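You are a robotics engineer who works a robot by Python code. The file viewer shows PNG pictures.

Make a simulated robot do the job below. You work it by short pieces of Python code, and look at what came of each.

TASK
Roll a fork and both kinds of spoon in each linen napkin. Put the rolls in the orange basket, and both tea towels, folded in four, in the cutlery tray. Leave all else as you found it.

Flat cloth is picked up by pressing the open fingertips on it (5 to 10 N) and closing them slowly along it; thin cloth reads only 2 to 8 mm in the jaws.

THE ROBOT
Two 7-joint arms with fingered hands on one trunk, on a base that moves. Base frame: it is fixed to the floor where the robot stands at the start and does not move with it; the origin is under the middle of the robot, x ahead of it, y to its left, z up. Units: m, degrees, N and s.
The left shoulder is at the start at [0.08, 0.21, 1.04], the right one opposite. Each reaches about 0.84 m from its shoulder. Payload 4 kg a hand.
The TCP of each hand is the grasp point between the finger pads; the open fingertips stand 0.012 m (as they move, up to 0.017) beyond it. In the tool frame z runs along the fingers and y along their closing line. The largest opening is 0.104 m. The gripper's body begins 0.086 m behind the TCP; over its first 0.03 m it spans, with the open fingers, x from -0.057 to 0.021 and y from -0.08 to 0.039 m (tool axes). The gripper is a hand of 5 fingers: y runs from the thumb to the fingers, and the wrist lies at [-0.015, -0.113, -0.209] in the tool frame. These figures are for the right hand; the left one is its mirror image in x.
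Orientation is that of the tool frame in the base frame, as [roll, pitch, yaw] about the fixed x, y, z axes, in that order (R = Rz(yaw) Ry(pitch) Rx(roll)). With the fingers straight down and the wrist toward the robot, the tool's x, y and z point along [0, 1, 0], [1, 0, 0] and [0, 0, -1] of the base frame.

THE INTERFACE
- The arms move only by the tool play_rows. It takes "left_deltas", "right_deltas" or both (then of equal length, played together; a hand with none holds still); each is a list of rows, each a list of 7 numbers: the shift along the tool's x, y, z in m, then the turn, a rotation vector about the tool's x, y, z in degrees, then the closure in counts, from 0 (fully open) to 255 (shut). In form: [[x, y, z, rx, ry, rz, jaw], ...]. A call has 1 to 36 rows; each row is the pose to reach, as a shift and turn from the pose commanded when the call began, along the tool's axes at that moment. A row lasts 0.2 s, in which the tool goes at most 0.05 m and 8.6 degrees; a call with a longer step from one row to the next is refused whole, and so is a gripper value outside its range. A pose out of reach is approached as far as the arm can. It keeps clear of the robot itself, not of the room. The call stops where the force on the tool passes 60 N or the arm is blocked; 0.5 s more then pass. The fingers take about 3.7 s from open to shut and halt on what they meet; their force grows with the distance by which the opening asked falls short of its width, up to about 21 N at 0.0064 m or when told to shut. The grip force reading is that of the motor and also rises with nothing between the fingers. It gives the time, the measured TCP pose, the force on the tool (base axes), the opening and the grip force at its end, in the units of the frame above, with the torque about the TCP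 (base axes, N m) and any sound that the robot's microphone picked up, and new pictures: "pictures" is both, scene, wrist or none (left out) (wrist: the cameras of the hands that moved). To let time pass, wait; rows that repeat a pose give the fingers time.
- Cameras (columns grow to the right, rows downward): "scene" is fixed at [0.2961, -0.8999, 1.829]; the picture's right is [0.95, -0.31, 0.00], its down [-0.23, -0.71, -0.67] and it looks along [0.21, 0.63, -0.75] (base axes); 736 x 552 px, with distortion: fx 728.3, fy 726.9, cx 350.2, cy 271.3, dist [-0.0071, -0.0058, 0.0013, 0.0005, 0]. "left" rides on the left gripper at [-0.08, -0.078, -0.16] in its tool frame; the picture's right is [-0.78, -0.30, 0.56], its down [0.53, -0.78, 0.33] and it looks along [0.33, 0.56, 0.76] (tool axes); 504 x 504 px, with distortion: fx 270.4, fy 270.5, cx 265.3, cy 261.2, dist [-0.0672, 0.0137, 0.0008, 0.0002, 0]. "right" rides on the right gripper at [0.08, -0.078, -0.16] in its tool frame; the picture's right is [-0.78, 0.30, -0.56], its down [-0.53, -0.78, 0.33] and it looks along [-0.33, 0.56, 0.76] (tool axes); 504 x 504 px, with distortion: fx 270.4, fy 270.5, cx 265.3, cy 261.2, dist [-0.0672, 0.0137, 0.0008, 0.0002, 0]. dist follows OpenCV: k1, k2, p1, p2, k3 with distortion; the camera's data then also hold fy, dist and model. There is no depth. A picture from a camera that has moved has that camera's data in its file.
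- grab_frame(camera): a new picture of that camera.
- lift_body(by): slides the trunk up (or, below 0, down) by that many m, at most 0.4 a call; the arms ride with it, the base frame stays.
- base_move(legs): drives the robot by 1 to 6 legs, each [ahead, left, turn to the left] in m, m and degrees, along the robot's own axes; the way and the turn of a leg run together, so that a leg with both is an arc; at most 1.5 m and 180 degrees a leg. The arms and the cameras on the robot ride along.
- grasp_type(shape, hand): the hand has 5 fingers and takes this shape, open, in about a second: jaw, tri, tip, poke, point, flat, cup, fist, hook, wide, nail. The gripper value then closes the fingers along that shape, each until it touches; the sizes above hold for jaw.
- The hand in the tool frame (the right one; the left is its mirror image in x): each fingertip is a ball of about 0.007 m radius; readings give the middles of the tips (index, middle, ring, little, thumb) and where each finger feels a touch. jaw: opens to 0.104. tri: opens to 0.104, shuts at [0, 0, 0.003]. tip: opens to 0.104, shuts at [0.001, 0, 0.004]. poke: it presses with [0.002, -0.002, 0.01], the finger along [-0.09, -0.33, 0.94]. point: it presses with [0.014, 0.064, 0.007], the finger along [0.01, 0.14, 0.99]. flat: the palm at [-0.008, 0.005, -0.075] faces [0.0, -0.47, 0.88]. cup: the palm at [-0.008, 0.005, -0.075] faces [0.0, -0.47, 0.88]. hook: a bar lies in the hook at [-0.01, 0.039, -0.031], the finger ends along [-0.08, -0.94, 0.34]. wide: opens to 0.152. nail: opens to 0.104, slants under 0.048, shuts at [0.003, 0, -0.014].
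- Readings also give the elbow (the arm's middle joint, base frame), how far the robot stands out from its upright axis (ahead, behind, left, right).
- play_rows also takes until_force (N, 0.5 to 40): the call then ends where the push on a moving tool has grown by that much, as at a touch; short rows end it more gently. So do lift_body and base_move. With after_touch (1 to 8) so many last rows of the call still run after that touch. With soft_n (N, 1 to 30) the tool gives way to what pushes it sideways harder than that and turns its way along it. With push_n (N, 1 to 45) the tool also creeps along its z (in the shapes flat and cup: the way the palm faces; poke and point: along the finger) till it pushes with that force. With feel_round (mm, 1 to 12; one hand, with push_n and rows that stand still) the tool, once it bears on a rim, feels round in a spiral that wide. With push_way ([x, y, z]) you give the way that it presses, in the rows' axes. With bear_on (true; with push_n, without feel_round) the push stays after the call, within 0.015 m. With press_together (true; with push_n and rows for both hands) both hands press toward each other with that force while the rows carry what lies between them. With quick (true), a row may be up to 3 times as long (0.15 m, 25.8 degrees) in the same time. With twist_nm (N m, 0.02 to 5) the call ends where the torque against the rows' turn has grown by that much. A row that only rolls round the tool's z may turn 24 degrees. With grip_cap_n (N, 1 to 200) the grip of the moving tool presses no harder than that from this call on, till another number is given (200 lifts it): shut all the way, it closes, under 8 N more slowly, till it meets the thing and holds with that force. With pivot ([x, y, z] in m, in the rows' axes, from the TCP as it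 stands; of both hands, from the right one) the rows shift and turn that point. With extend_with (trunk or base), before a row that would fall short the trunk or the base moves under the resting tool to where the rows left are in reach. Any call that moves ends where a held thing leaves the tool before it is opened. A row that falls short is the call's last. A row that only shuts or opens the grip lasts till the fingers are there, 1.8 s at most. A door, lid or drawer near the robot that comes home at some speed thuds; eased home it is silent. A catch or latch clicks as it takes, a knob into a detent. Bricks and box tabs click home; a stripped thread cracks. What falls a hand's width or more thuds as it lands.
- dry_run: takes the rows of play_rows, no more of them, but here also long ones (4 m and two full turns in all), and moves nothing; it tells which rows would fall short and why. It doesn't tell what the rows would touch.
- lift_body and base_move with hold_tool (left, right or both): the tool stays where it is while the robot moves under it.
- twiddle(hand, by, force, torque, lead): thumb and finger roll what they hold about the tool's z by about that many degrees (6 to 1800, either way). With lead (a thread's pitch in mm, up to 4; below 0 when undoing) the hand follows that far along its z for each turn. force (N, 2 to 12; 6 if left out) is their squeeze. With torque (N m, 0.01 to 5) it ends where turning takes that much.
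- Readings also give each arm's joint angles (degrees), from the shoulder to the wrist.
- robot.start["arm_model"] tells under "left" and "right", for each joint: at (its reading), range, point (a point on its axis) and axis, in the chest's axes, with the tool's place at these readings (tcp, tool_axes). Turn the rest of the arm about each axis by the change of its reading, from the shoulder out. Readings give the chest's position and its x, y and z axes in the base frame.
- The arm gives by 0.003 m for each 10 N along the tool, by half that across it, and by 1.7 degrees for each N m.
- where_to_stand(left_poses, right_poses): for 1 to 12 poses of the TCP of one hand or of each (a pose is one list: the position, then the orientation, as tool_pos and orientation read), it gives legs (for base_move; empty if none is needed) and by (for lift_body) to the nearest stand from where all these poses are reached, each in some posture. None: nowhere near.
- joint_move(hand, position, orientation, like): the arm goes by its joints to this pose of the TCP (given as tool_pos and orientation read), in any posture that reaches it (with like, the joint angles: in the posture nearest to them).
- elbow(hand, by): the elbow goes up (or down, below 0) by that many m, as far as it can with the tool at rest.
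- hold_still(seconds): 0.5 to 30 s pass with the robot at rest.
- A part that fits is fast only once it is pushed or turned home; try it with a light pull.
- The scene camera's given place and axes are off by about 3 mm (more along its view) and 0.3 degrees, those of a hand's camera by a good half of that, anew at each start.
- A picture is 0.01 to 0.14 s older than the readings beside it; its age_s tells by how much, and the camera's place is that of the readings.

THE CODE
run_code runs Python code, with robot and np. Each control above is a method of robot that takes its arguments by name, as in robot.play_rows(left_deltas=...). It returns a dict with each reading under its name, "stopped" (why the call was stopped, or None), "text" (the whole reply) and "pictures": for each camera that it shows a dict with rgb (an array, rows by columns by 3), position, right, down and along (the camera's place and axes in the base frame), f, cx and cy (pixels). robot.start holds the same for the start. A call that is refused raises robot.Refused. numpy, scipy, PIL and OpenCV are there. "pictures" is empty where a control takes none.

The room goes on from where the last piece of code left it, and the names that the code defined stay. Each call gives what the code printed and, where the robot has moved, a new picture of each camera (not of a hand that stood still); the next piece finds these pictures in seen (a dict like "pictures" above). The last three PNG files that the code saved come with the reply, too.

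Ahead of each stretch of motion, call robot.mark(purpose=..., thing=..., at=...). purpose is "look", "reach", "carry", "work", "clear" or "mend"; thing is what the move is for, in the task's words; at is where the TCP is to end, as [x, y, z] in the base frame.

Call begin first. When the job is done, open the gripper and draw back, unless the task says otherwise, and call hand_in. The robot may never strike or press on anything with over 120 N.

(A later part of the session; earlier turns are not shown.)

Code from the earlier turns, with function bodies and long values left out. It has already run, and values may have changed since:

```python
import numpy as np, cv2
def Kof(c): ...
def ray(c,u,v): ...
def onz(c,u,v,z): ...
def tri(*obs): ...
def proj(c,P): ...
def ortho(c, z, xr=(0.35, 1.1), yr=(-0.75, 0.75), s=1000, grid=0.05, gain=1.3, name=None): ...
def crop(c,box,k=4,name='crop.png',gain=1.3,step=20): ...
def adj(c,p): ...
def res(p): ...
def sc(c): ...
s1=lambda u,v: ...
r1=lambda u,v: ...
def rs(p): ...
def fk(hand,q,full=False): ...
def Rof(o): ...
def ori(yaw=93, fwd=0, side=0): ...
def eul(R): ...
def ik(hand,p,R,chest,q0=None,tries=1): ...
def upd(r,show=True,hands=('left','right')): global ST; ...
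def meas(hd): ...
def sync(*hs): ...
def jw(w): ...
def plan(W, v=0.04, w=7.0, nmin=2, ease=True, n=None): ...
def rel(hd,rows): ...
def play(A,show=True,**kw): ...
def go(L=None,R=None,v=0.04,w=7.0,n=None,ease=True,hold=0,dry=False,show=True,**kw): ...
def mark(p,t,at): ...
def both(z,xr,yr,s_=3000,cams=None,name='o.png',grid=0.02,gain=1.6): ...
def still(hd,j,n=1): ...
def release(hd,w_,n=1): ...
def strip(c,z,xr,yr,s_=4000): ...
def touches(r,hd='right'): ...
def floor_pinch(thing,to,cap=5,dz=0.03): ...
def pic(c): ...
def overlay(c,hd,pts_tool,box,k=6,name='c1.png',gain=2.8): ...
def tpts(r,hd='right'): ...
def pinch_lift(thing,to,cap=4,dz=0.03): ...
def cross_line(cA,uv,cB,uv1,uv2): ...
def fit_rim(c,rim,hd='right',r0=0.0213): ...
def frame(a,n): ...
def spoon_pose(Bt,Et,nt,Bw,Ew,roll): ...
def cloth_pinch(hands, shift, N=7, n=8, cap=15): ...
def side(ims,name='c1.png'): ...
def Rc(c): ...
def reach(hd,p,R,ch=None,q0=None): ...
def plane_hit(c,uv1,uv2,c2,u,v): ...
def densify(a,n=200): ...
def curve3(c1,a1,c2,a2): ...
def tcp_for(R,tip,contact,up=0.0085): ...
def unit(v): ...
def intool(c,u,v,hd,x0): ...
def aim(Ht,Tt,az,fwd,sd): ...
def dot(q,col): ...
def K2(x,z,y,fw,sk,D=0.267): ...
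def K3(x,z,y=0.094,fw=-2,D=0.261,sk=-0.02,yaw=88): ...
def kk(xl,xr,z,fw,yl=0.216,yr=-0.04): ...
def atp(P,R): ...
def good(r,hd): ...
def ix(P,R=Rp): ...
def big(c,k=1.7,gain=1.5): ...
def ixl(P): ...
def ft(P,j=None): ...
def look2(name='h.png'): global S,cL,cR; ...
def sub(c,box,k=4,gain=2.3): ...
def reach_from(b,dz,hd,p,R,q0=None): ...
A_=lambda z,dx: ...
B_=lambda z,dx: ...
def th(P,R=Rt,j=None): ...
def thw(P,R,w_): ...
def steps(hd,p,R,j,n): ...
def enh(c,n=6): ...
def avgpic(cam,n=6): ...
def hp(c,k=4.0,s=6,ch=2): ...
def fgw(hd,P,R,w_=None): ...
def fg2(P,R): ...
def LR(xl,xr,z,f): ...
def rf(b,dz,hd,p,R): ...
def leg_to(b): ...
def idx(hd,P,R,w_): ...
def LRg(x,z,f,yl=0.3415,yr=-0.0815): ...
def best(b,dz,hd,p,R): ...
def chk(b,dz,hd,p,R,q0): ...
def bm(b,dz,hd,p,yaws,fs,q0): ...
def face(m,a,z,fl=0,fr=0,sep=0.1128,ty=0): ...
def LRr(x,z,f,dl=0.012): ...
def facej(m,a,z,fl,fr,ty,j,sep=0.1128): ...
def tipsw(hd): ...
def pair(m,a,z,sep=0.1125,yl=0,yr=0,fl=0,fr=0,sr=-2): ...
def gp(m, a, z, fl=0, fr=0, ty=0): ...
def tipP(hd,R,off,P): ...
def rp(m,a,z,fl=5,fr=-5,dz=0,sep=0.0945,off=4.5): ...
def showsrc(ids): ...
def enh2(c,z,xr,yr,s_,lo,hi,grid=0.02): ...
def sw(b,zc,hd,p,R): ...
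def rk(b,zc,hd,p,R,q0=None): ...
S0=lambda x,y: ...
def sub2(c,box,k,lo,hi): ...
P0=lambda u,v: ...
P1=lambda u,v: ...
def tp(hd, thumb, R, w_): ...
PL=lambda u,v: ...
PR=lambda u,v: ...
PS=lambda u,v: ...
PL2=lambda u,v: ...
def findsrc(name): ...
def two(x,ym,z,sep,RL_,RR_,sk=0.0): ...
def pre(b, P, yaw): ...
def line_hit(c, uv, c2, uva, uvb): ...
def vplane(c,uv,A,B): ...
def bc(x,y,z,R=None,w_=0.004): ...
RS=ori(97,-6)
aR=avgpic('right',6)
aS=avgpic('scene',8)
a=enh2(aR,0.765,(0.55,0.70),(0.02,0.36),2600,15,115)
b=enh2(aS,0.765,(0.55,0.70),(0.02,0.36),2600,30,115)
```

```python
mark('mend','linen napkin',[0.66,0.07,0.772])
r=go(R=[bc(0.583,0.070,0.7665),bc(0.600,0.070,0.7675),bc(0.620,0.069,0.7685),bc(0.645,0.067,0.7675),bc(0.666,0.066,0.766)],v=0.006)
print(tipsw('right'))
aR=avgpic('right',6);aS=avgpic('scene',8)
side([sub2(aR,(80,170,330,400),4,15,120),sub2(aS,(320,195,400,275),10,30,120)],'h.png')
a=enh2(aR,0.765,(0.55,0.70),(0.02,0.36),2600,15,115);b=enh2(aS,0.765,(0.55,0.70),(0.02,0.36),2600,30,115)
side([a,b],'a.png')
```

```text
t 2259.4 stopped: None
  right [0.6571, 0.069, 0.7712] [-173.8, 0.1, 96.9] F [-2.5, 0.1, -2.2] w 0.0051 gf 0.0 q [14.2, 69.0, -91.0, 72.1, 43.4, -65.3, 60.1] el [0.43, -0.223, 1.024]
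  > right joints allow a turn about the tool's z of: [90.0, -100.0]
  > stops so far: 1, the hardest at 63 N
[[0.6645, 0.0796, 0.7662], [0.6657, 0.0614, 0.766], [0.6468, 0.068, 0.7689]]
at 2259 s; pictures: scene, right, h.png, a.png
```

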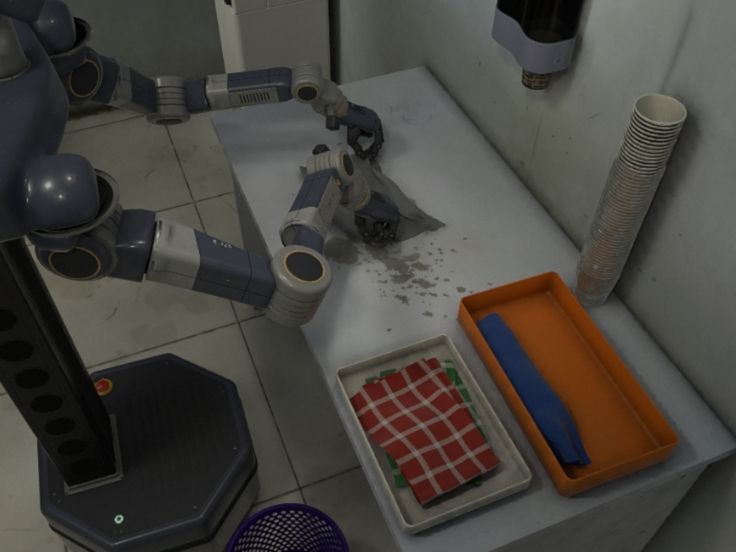

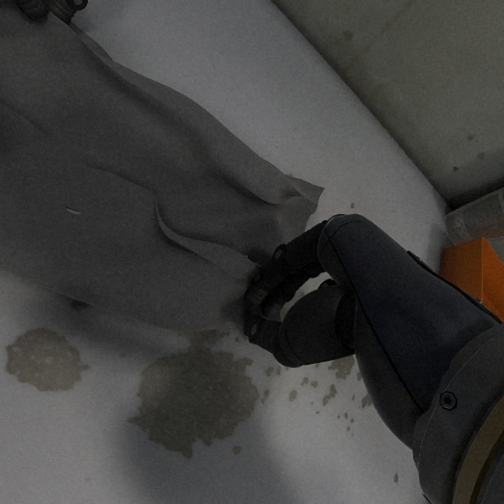

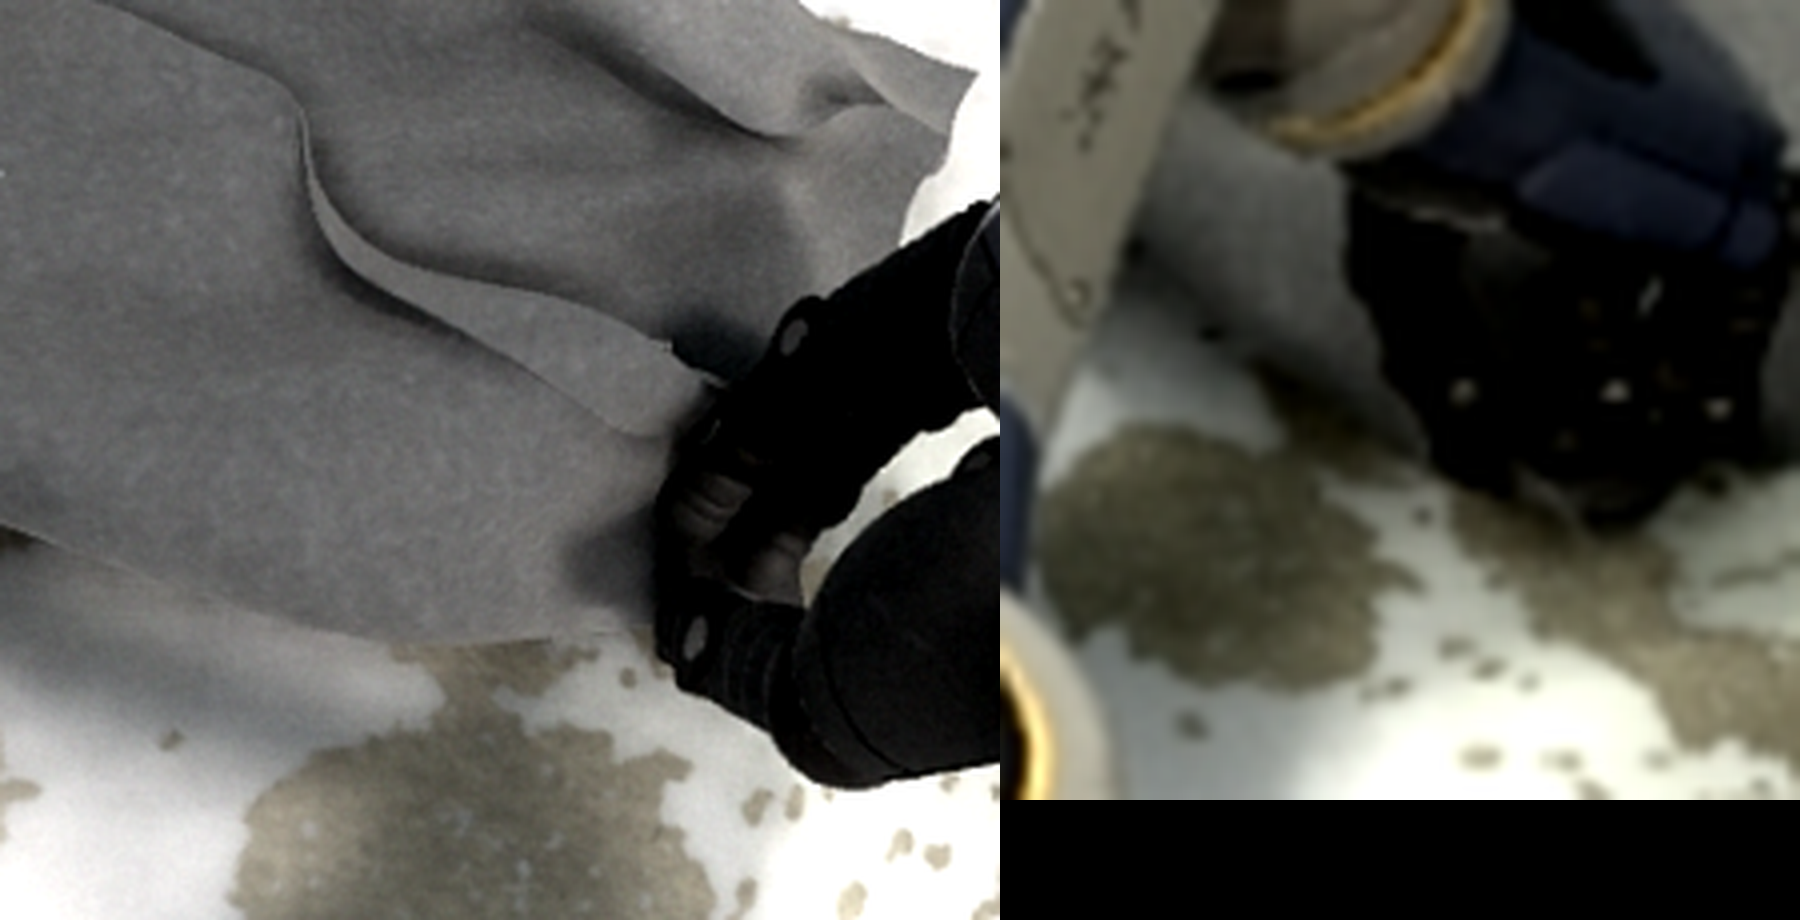

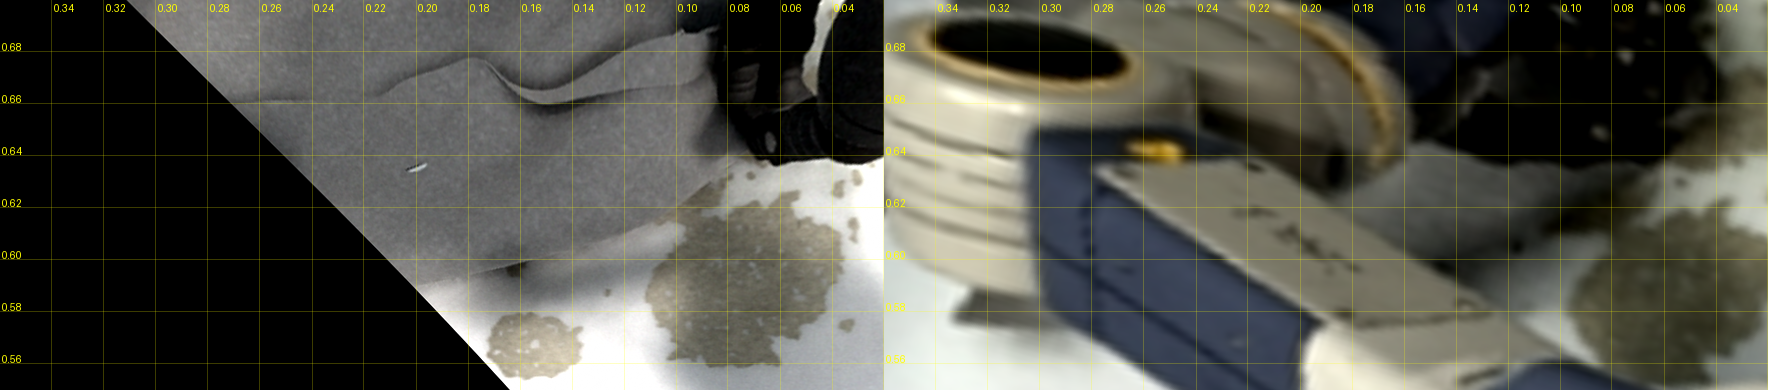

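```python
mark('clear','linen napkin',[0.665,0.075,0.83])
r=go(R=[bc(0.668,0.064,0.780),bc(0.672,0.066,0.80),((0.665,0.075,0.83),ori(97,0),jw(0.03))],v=0.014)
aR=avgpic('right',6);aS=avgpic('scene',8);aL=avgpic('left',4)
side([sub2(aR,(20,170,320,420),4,15,130),sub2(aS,(330,185,420,275),8,30,130)],'h.png')
a=enh2(aR,0.765,(0.55,0.84),(0.02,0.36),2600,15,125);b=enh2(aL,0.765,(0.55,0.84),(0.02,0.36),2600,20,125)
side([a,b],'a.png')
```

```text
t 2261.3 stopped: None
  right [0.6652, 0.0764, 0.8305] [180.0, -0.2, 97.0] F [-1.5, 0.9, -1.7] w 0.0308 gf 0.1 q [15.5, 73.9, -89.2, 79.1, 41.3, -68.6, 64.0] el [0.436, -0.232, 1.047]
  > right joints allow a turn about the tool's z of: [100.0, -110.0]
  > stops so far: 1, the hardest at 63 N
at 2261 s; pictures: scene, right, h.png, a.png
```

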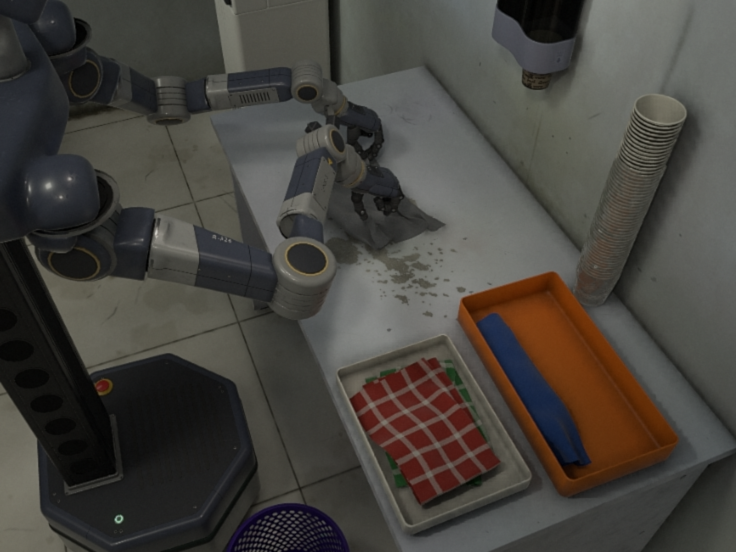

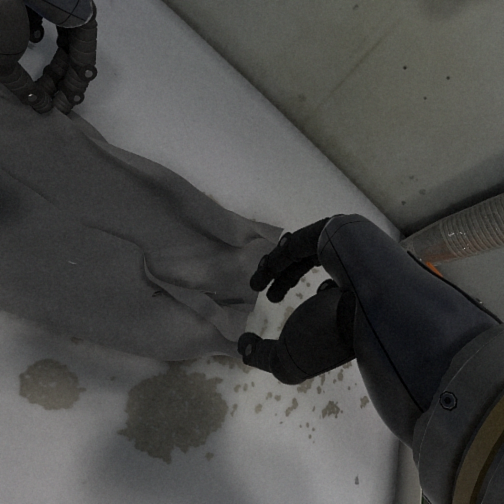

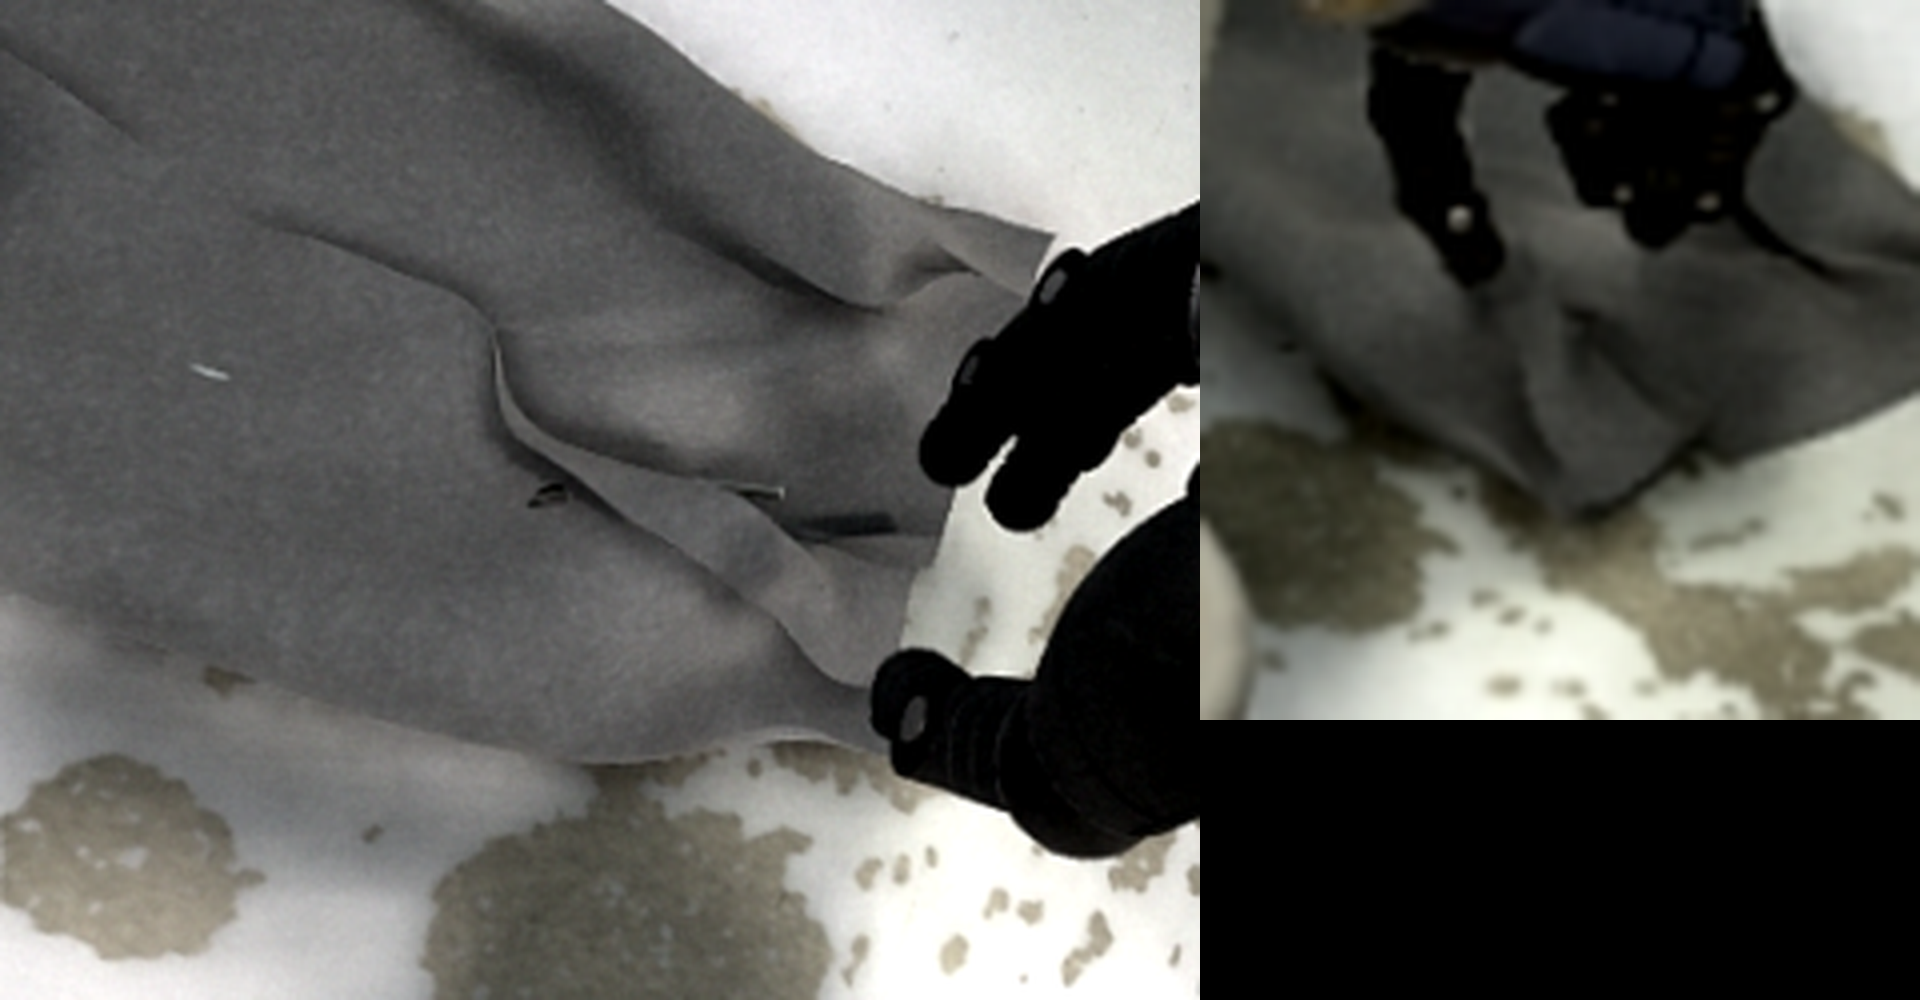

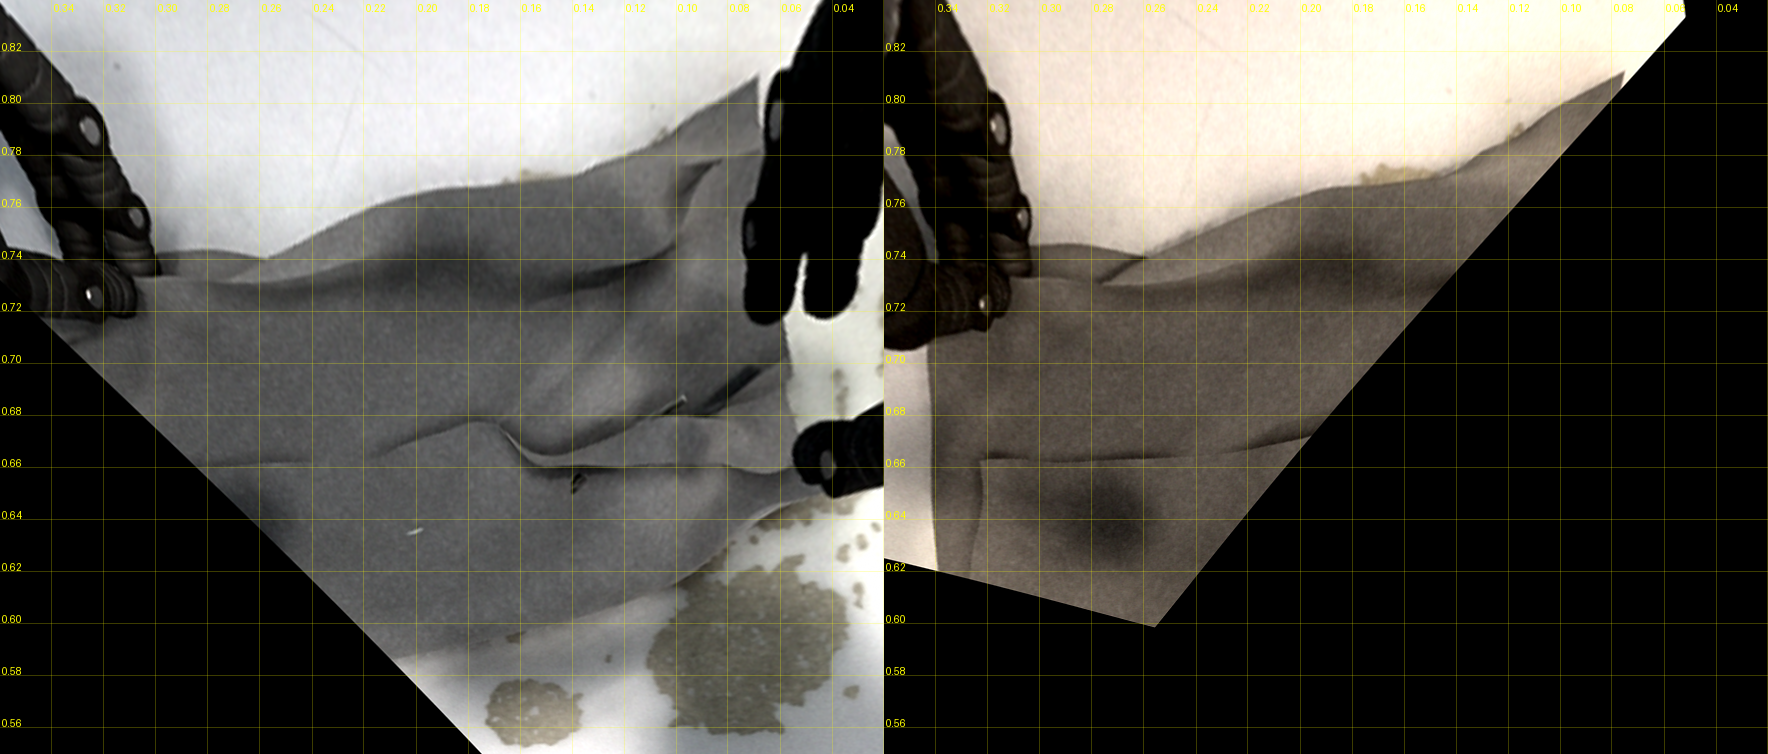

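```python
RR=ori(96,0.5)
mark('reach','linen napkin',[0.77,0.078,0.785])
r=go(R=[((0.735,0.077,0.822),RR,jw(0.045)),((0.768,0.078,0.788),RR,jw(0.045))],v=0.02)
aR=avgpic('right',6);aS=avgpic('scene',8)
side([sub2(aR,(100,180,330,440),4,15,130),sub2(aS,(370,180,460,270),9,30,150)],'h.png')
a=enh2(aR,0.754,(0.68,0.85),(0.02,0.22),4000,15,135);b=enh2(aS,0.754,(0.68,0.85),(0.02,0.22),4000,20,150)
side([a,b],'a.png')
```

```text
t 2263.3 stopped: None
  right [0.7678, 0.0792, 0.7881] [179.9, 0.0, 96.0] F [-2.6, 0.7, -0.9] w 0.0447 gf 0.1 q [2.0, 72.5, -84.8, 44.5, 46.9, -53.1, 48.0] el [0.448, -0.165, 1.04]
  > right joints allow a turn about the tool's z of: [50.0, -60.0]
  > stops so far: 1, the hardest at 63 N
at 2263 s; pictures: scene, right, h.png, a.png
```

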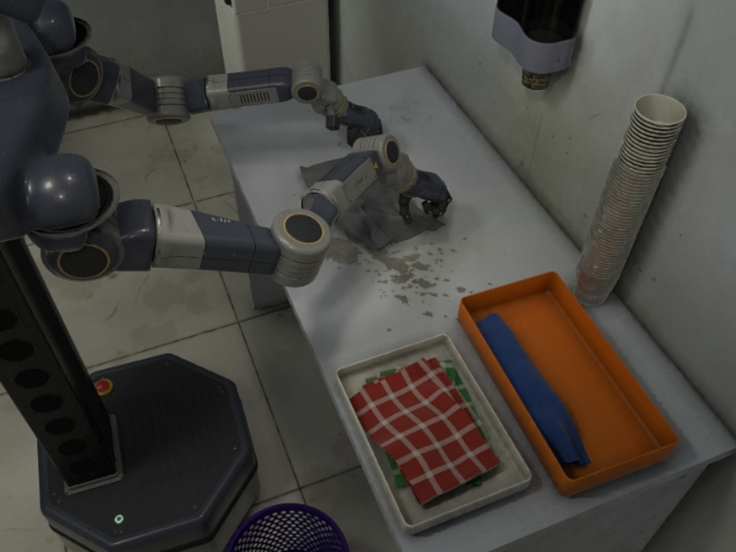

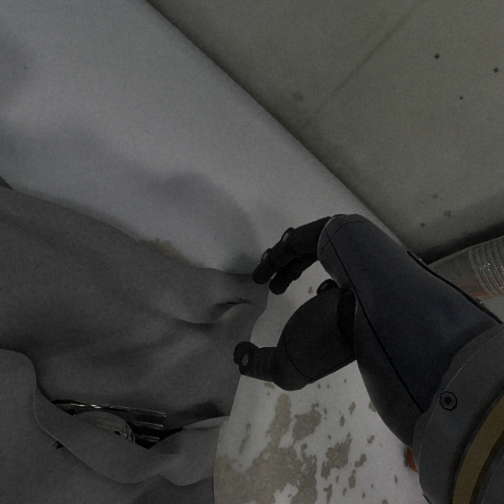

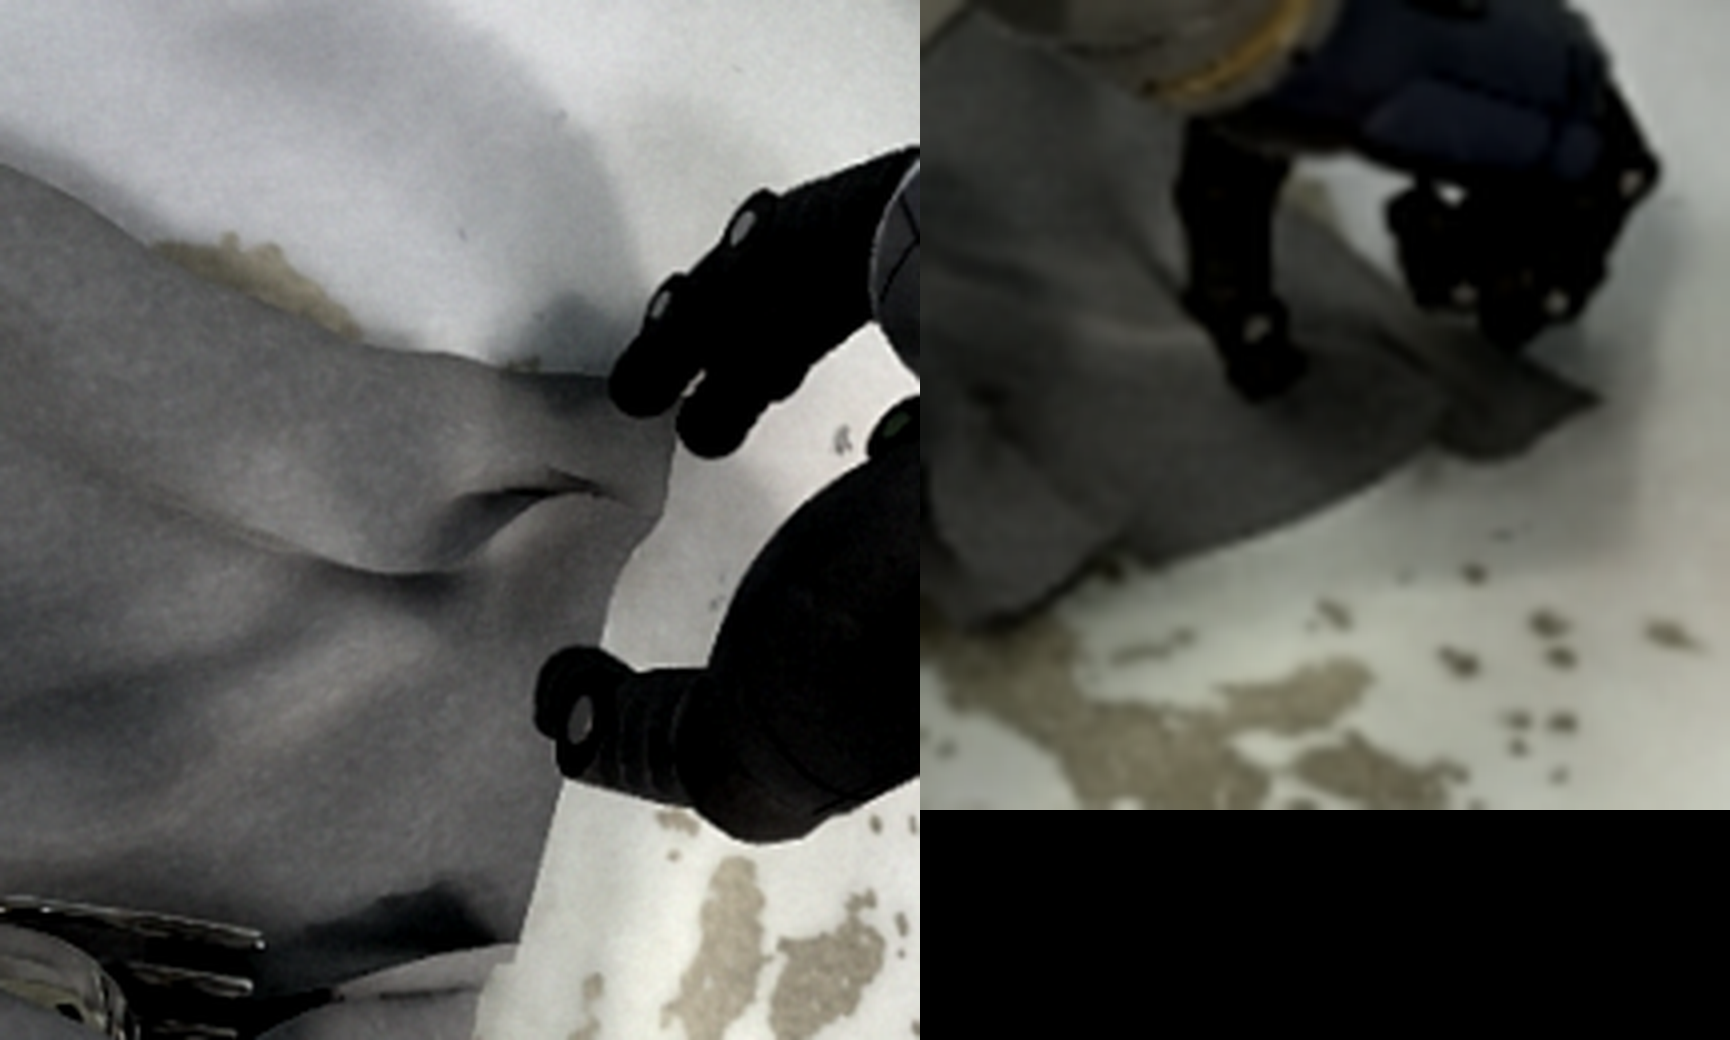

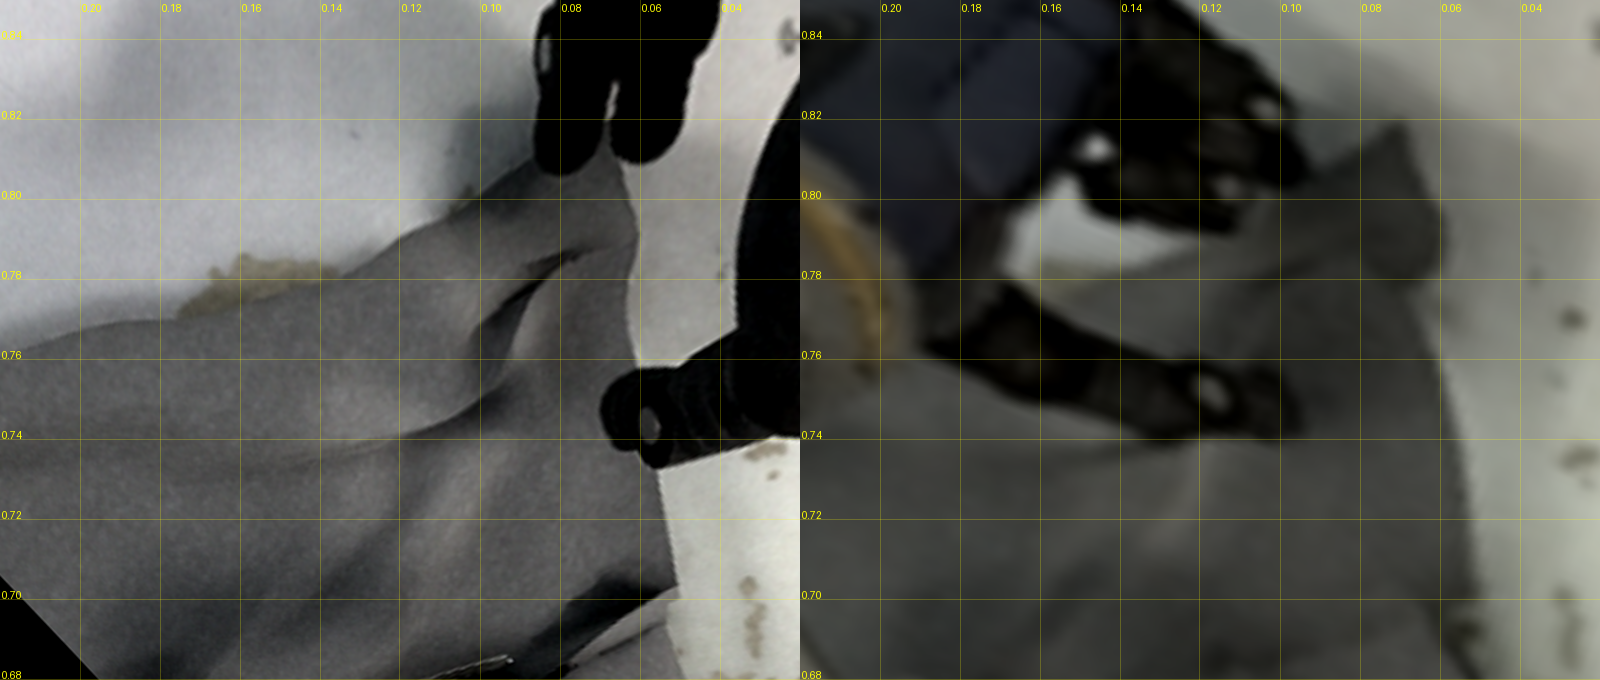

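```python
RR=ori(96,0.5)
r=go(R=[((0.7695,0.083,0.766),RR,jw(0.045))],v=0.012,show=False)
mark('work','linen napkin',[0.747,0.080,0.762])
r=cloth_pinch(['right'],{'right':RR.apply([0,-0.0225,0])},N=10,n=11,cap=16)
print(good(r,'right'))
aR=avgpic('right',4);aS=avgpic('scene',6)
side([big(aR,1.8,1.6),sub2(aS,(340,160,460,270),8,20,150)],'h.png')
```

```text
t 2266.2 stopped: None
  right [0.7699, 0.0843, 0.7625] [179.9, -0.1, 96.0] F [-2.5, 0.3, 12.3] w 0.0442 gf 0.1 q [-0.9, 70.2, -84.2, 38.9, 46.1, -49.4, 47.1] el [0.445, -0.151, 1.028]
  > left_mean force: [-0.17, -0.18, 0.22]
  > right_mean force: [-2.43, 0.49, 7.12]
  > right joints allow a turn about the tool's z of: [40.0, -50.0]
  > stops so far: 1, the hardest at 63 N
t 2269.4 stopped: None
  right [0.7494, 0.0823, 0.7608] [178.7, -0.4, 96.0] F [1.4, 1.7, 11.0] w 0.011 gf 15.9 q [3.8, 68.4, -85.9, 48.7, 40.6, -51.5, 53.6] el [0.44, -0.173, 1.02]
  > left_mean force: [-0.43, -0.75, -0.16]
  > right_mean force: [1.41, 1.38, 10.9]
  > right_touch: [[0.0051, 0.0124, 0.0114], -, -, -, -]
  > right joints allow a turn about the tool's z of: [50.0, -70.0]
  > stops so far: 1, the hardest at 63 N
right [[0.0082, 0.0112, 0.0028], [-0.0094, 0.0101, 0.002], [-0.0243, -0.0038, -0.0658], [-0.037, -0.0063, -0.0704], [-0.0001, -0.0044, 0.0003]]
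(0.0173, 0.0178)
at 2270 s; pictures: scene, right, h.png
```

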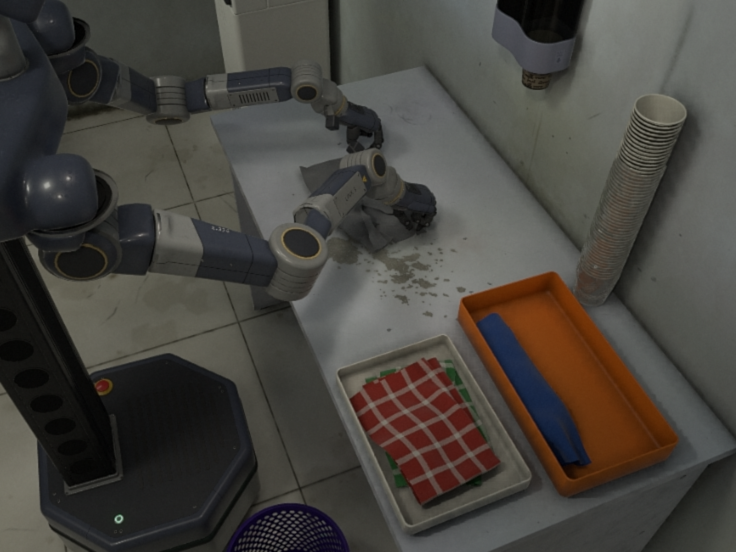

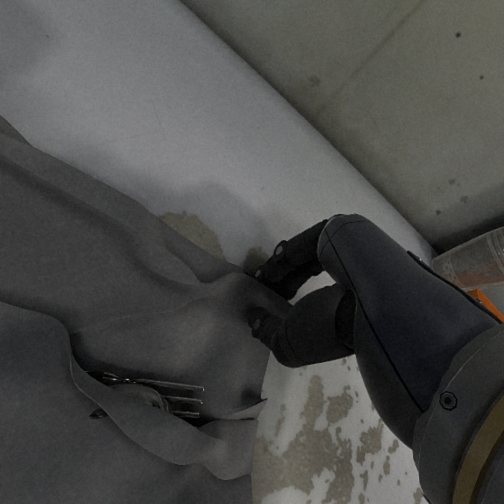

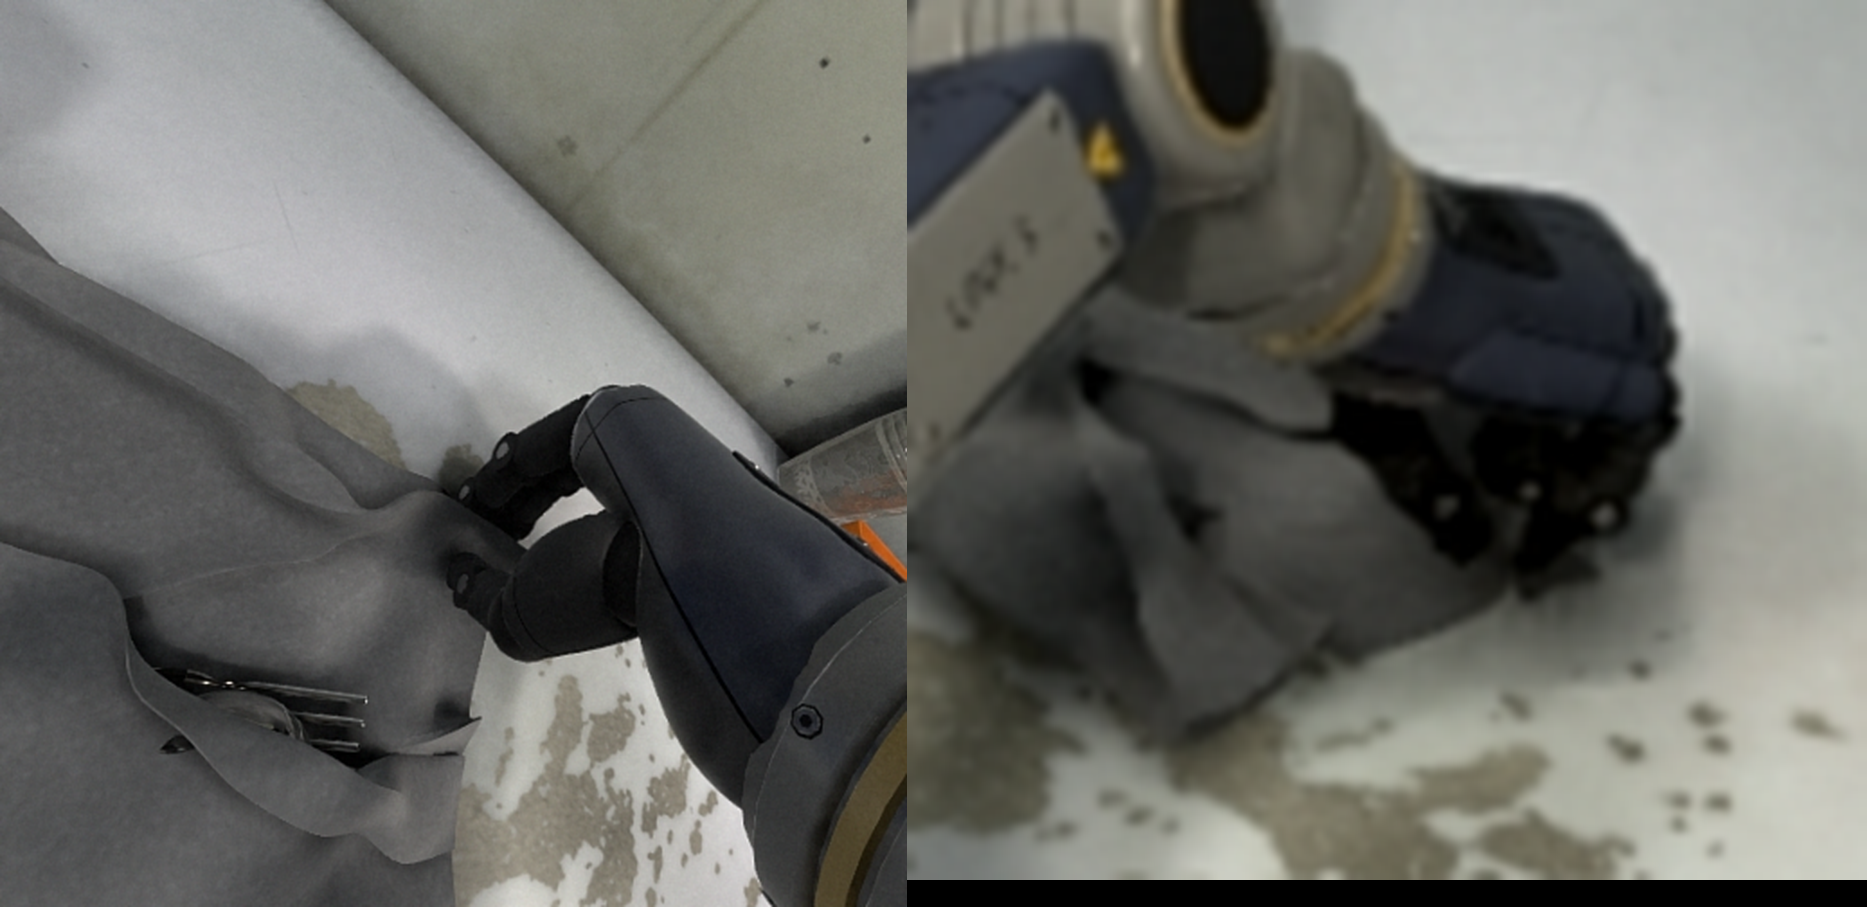

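```python
sync('right')
mark('work','linen napkin',[0.672,0.072,0.845])
RL=ori(86,2);RR=ori(96,2)
r=go(L=[((0.724,0.3165,0.800),RL,255),((0.700,0.3165,0.834),RL,255),((0.666,0.3165,0.851),RL,255),((0.640,0.3165,0.855),RL,255)],R=[((0.747,0.079,0.790),RR,255),((0.727,0.076,0.824),RR,255),((0.696,0.074,0.841),RR,255),((0.672,0.073,0.845),RR,255)],v=0.011);sync()
print(good(r,'left'),good(r,'right'))
aL=avgpic('left',3);aR=avgpic('right',3);aS=avgpic('scene',4)
side([big(aL,1.8,1.4),big(aR,1.8,1.4)],'h.png')
side([sub2(aS,(280,130,450,290),6,20,170)],'a.png')
```

```text
t 2273.3 stopped: None
  left [0.6393, 0.3165, 0.8553] [177.9, 0.1, 85.8] F [-0.1, 0.3, 0.5] w 0.0077 gf 15.8 q [51.9, 47.6, -62.8, 97.7, 33.4, -78.1, 19.0] el [0.282, 0.465, 0.922]
  right [0.6702, 0.0724, 0.8385] [178.9, 0.3, 96.0] F [-1.1, 0.0, -2.0] w 0.0103 gf 15.8 q [15.5, 72.9, -86.7, 79.2, 38.9, -70.7, 63.2] el [0.434, -0.231, 1.041]
  > left joints allow a turn about the tool's z of: [170.0, -70.0]
  > right joints allow a turn about the tool's z of: [100.0, -120.0]
  > stops so far: 1, the hardest at 63 N
(0.0146, 0.0146) (0.0178, 0.0178)
at 2273 s; pictures: scene, right, left, h.png, a.png
```

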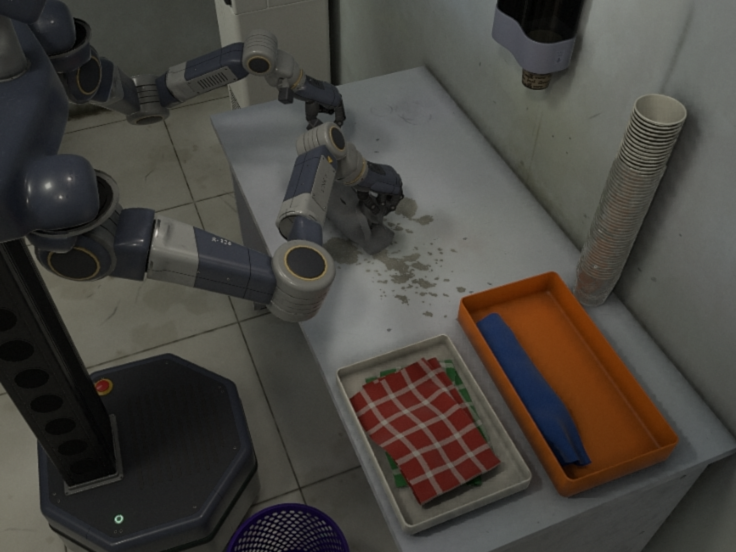

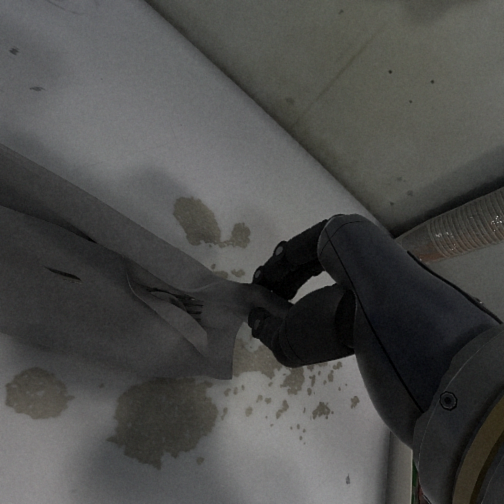

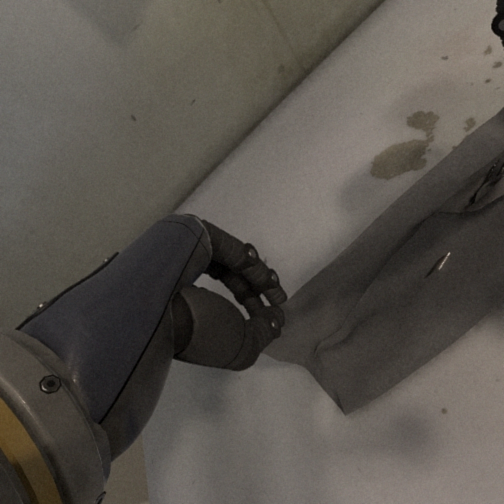

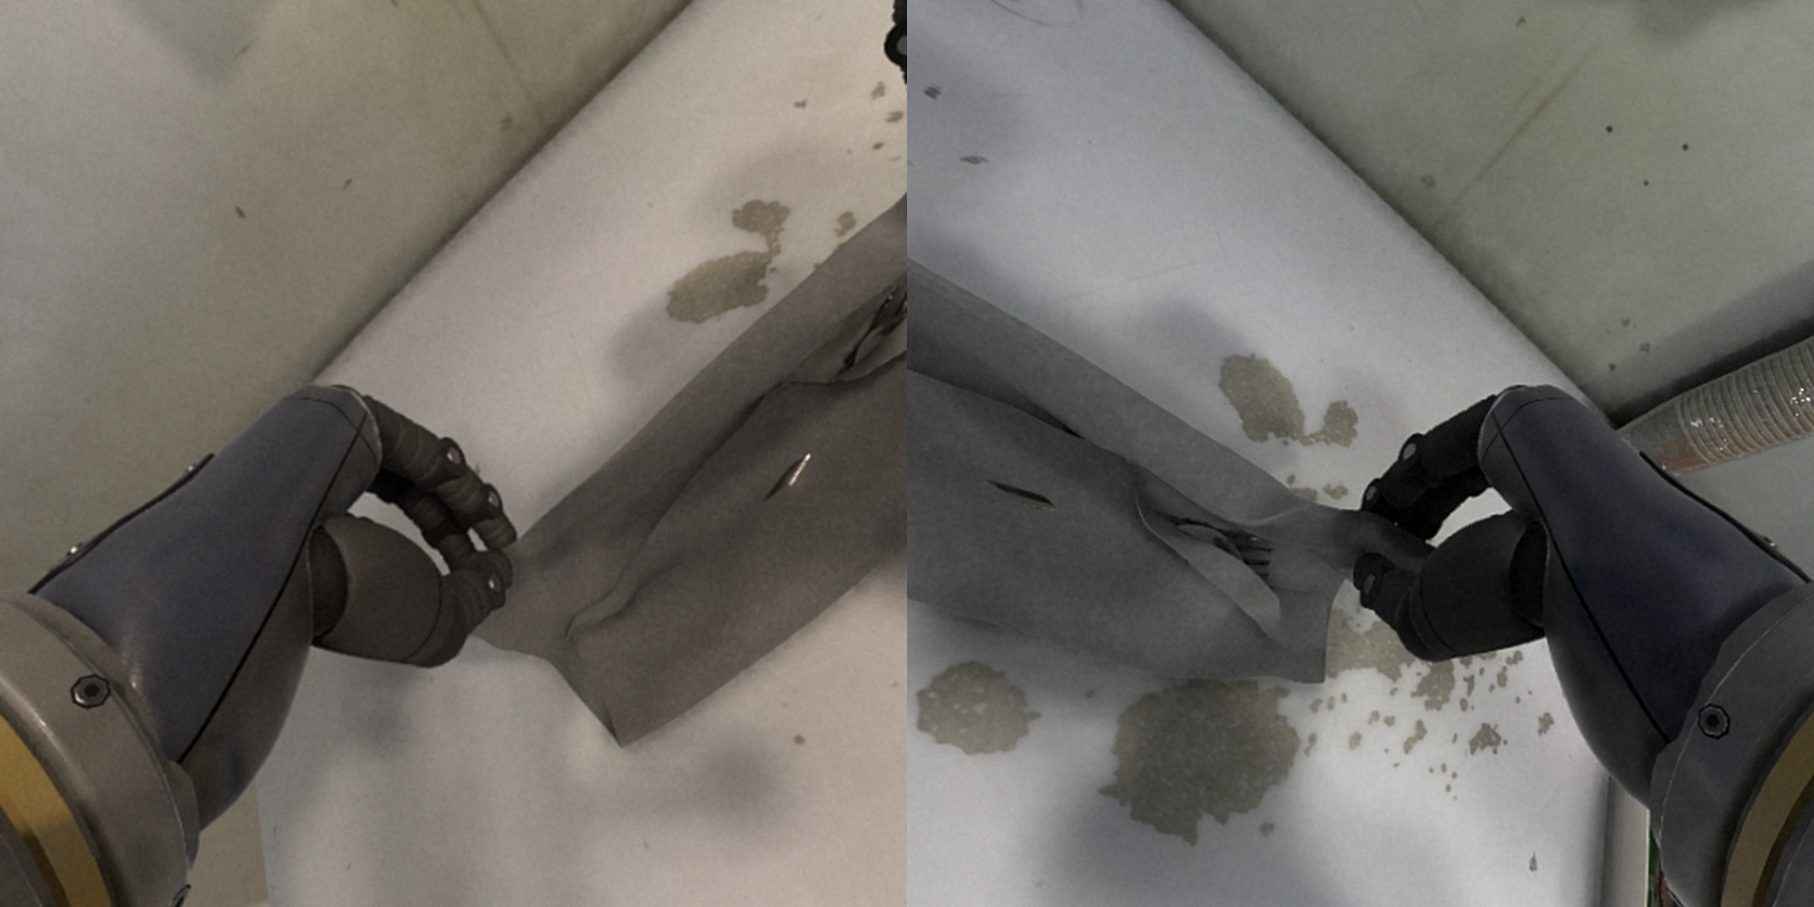

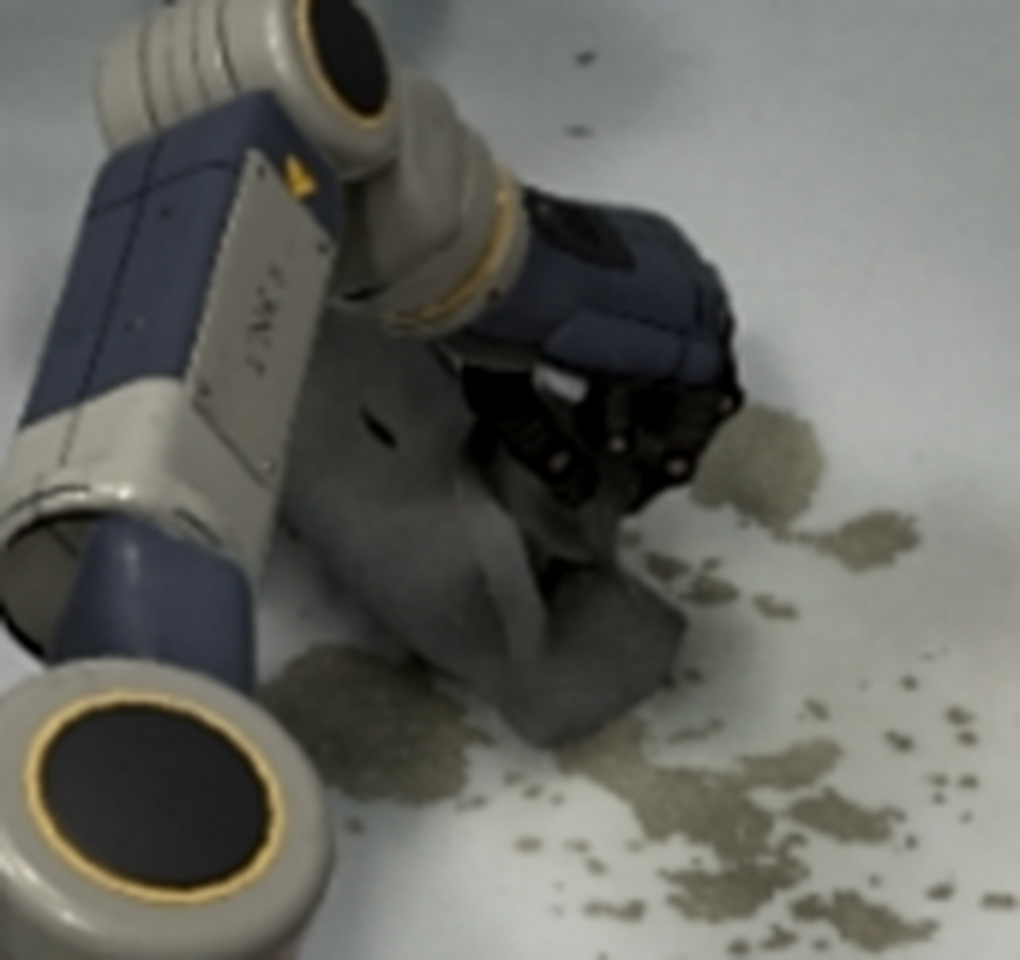

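```python
aL=avgpic('left',6);aR=avgpic('right',6)
side([sub2(aR,(20,210,280,390),5,10,110),sub2(aL,(400,140,504,290),6,10,120)],'h.png')
a=enh2(aR,0.768,(0.54,0.74),(0.02,0.37),2600,10,120);b=enh2(aL,0.765,(0.54,0.74),(0.02,0.37),2600,10,130)
side([a,b],'a.png')
print(tri((aR,80,279),(aL,449,253)),tri((aR,46,268),(aL,426,278)))
```

```text
(array([0.6395, 0.1857, 0.7615]), [0.0005, 0.0005]) (array([0.6357, 0.2116, 0.7491]), [0.0, 0.0])
at 2273 s; pictures: h.png, a.png
```

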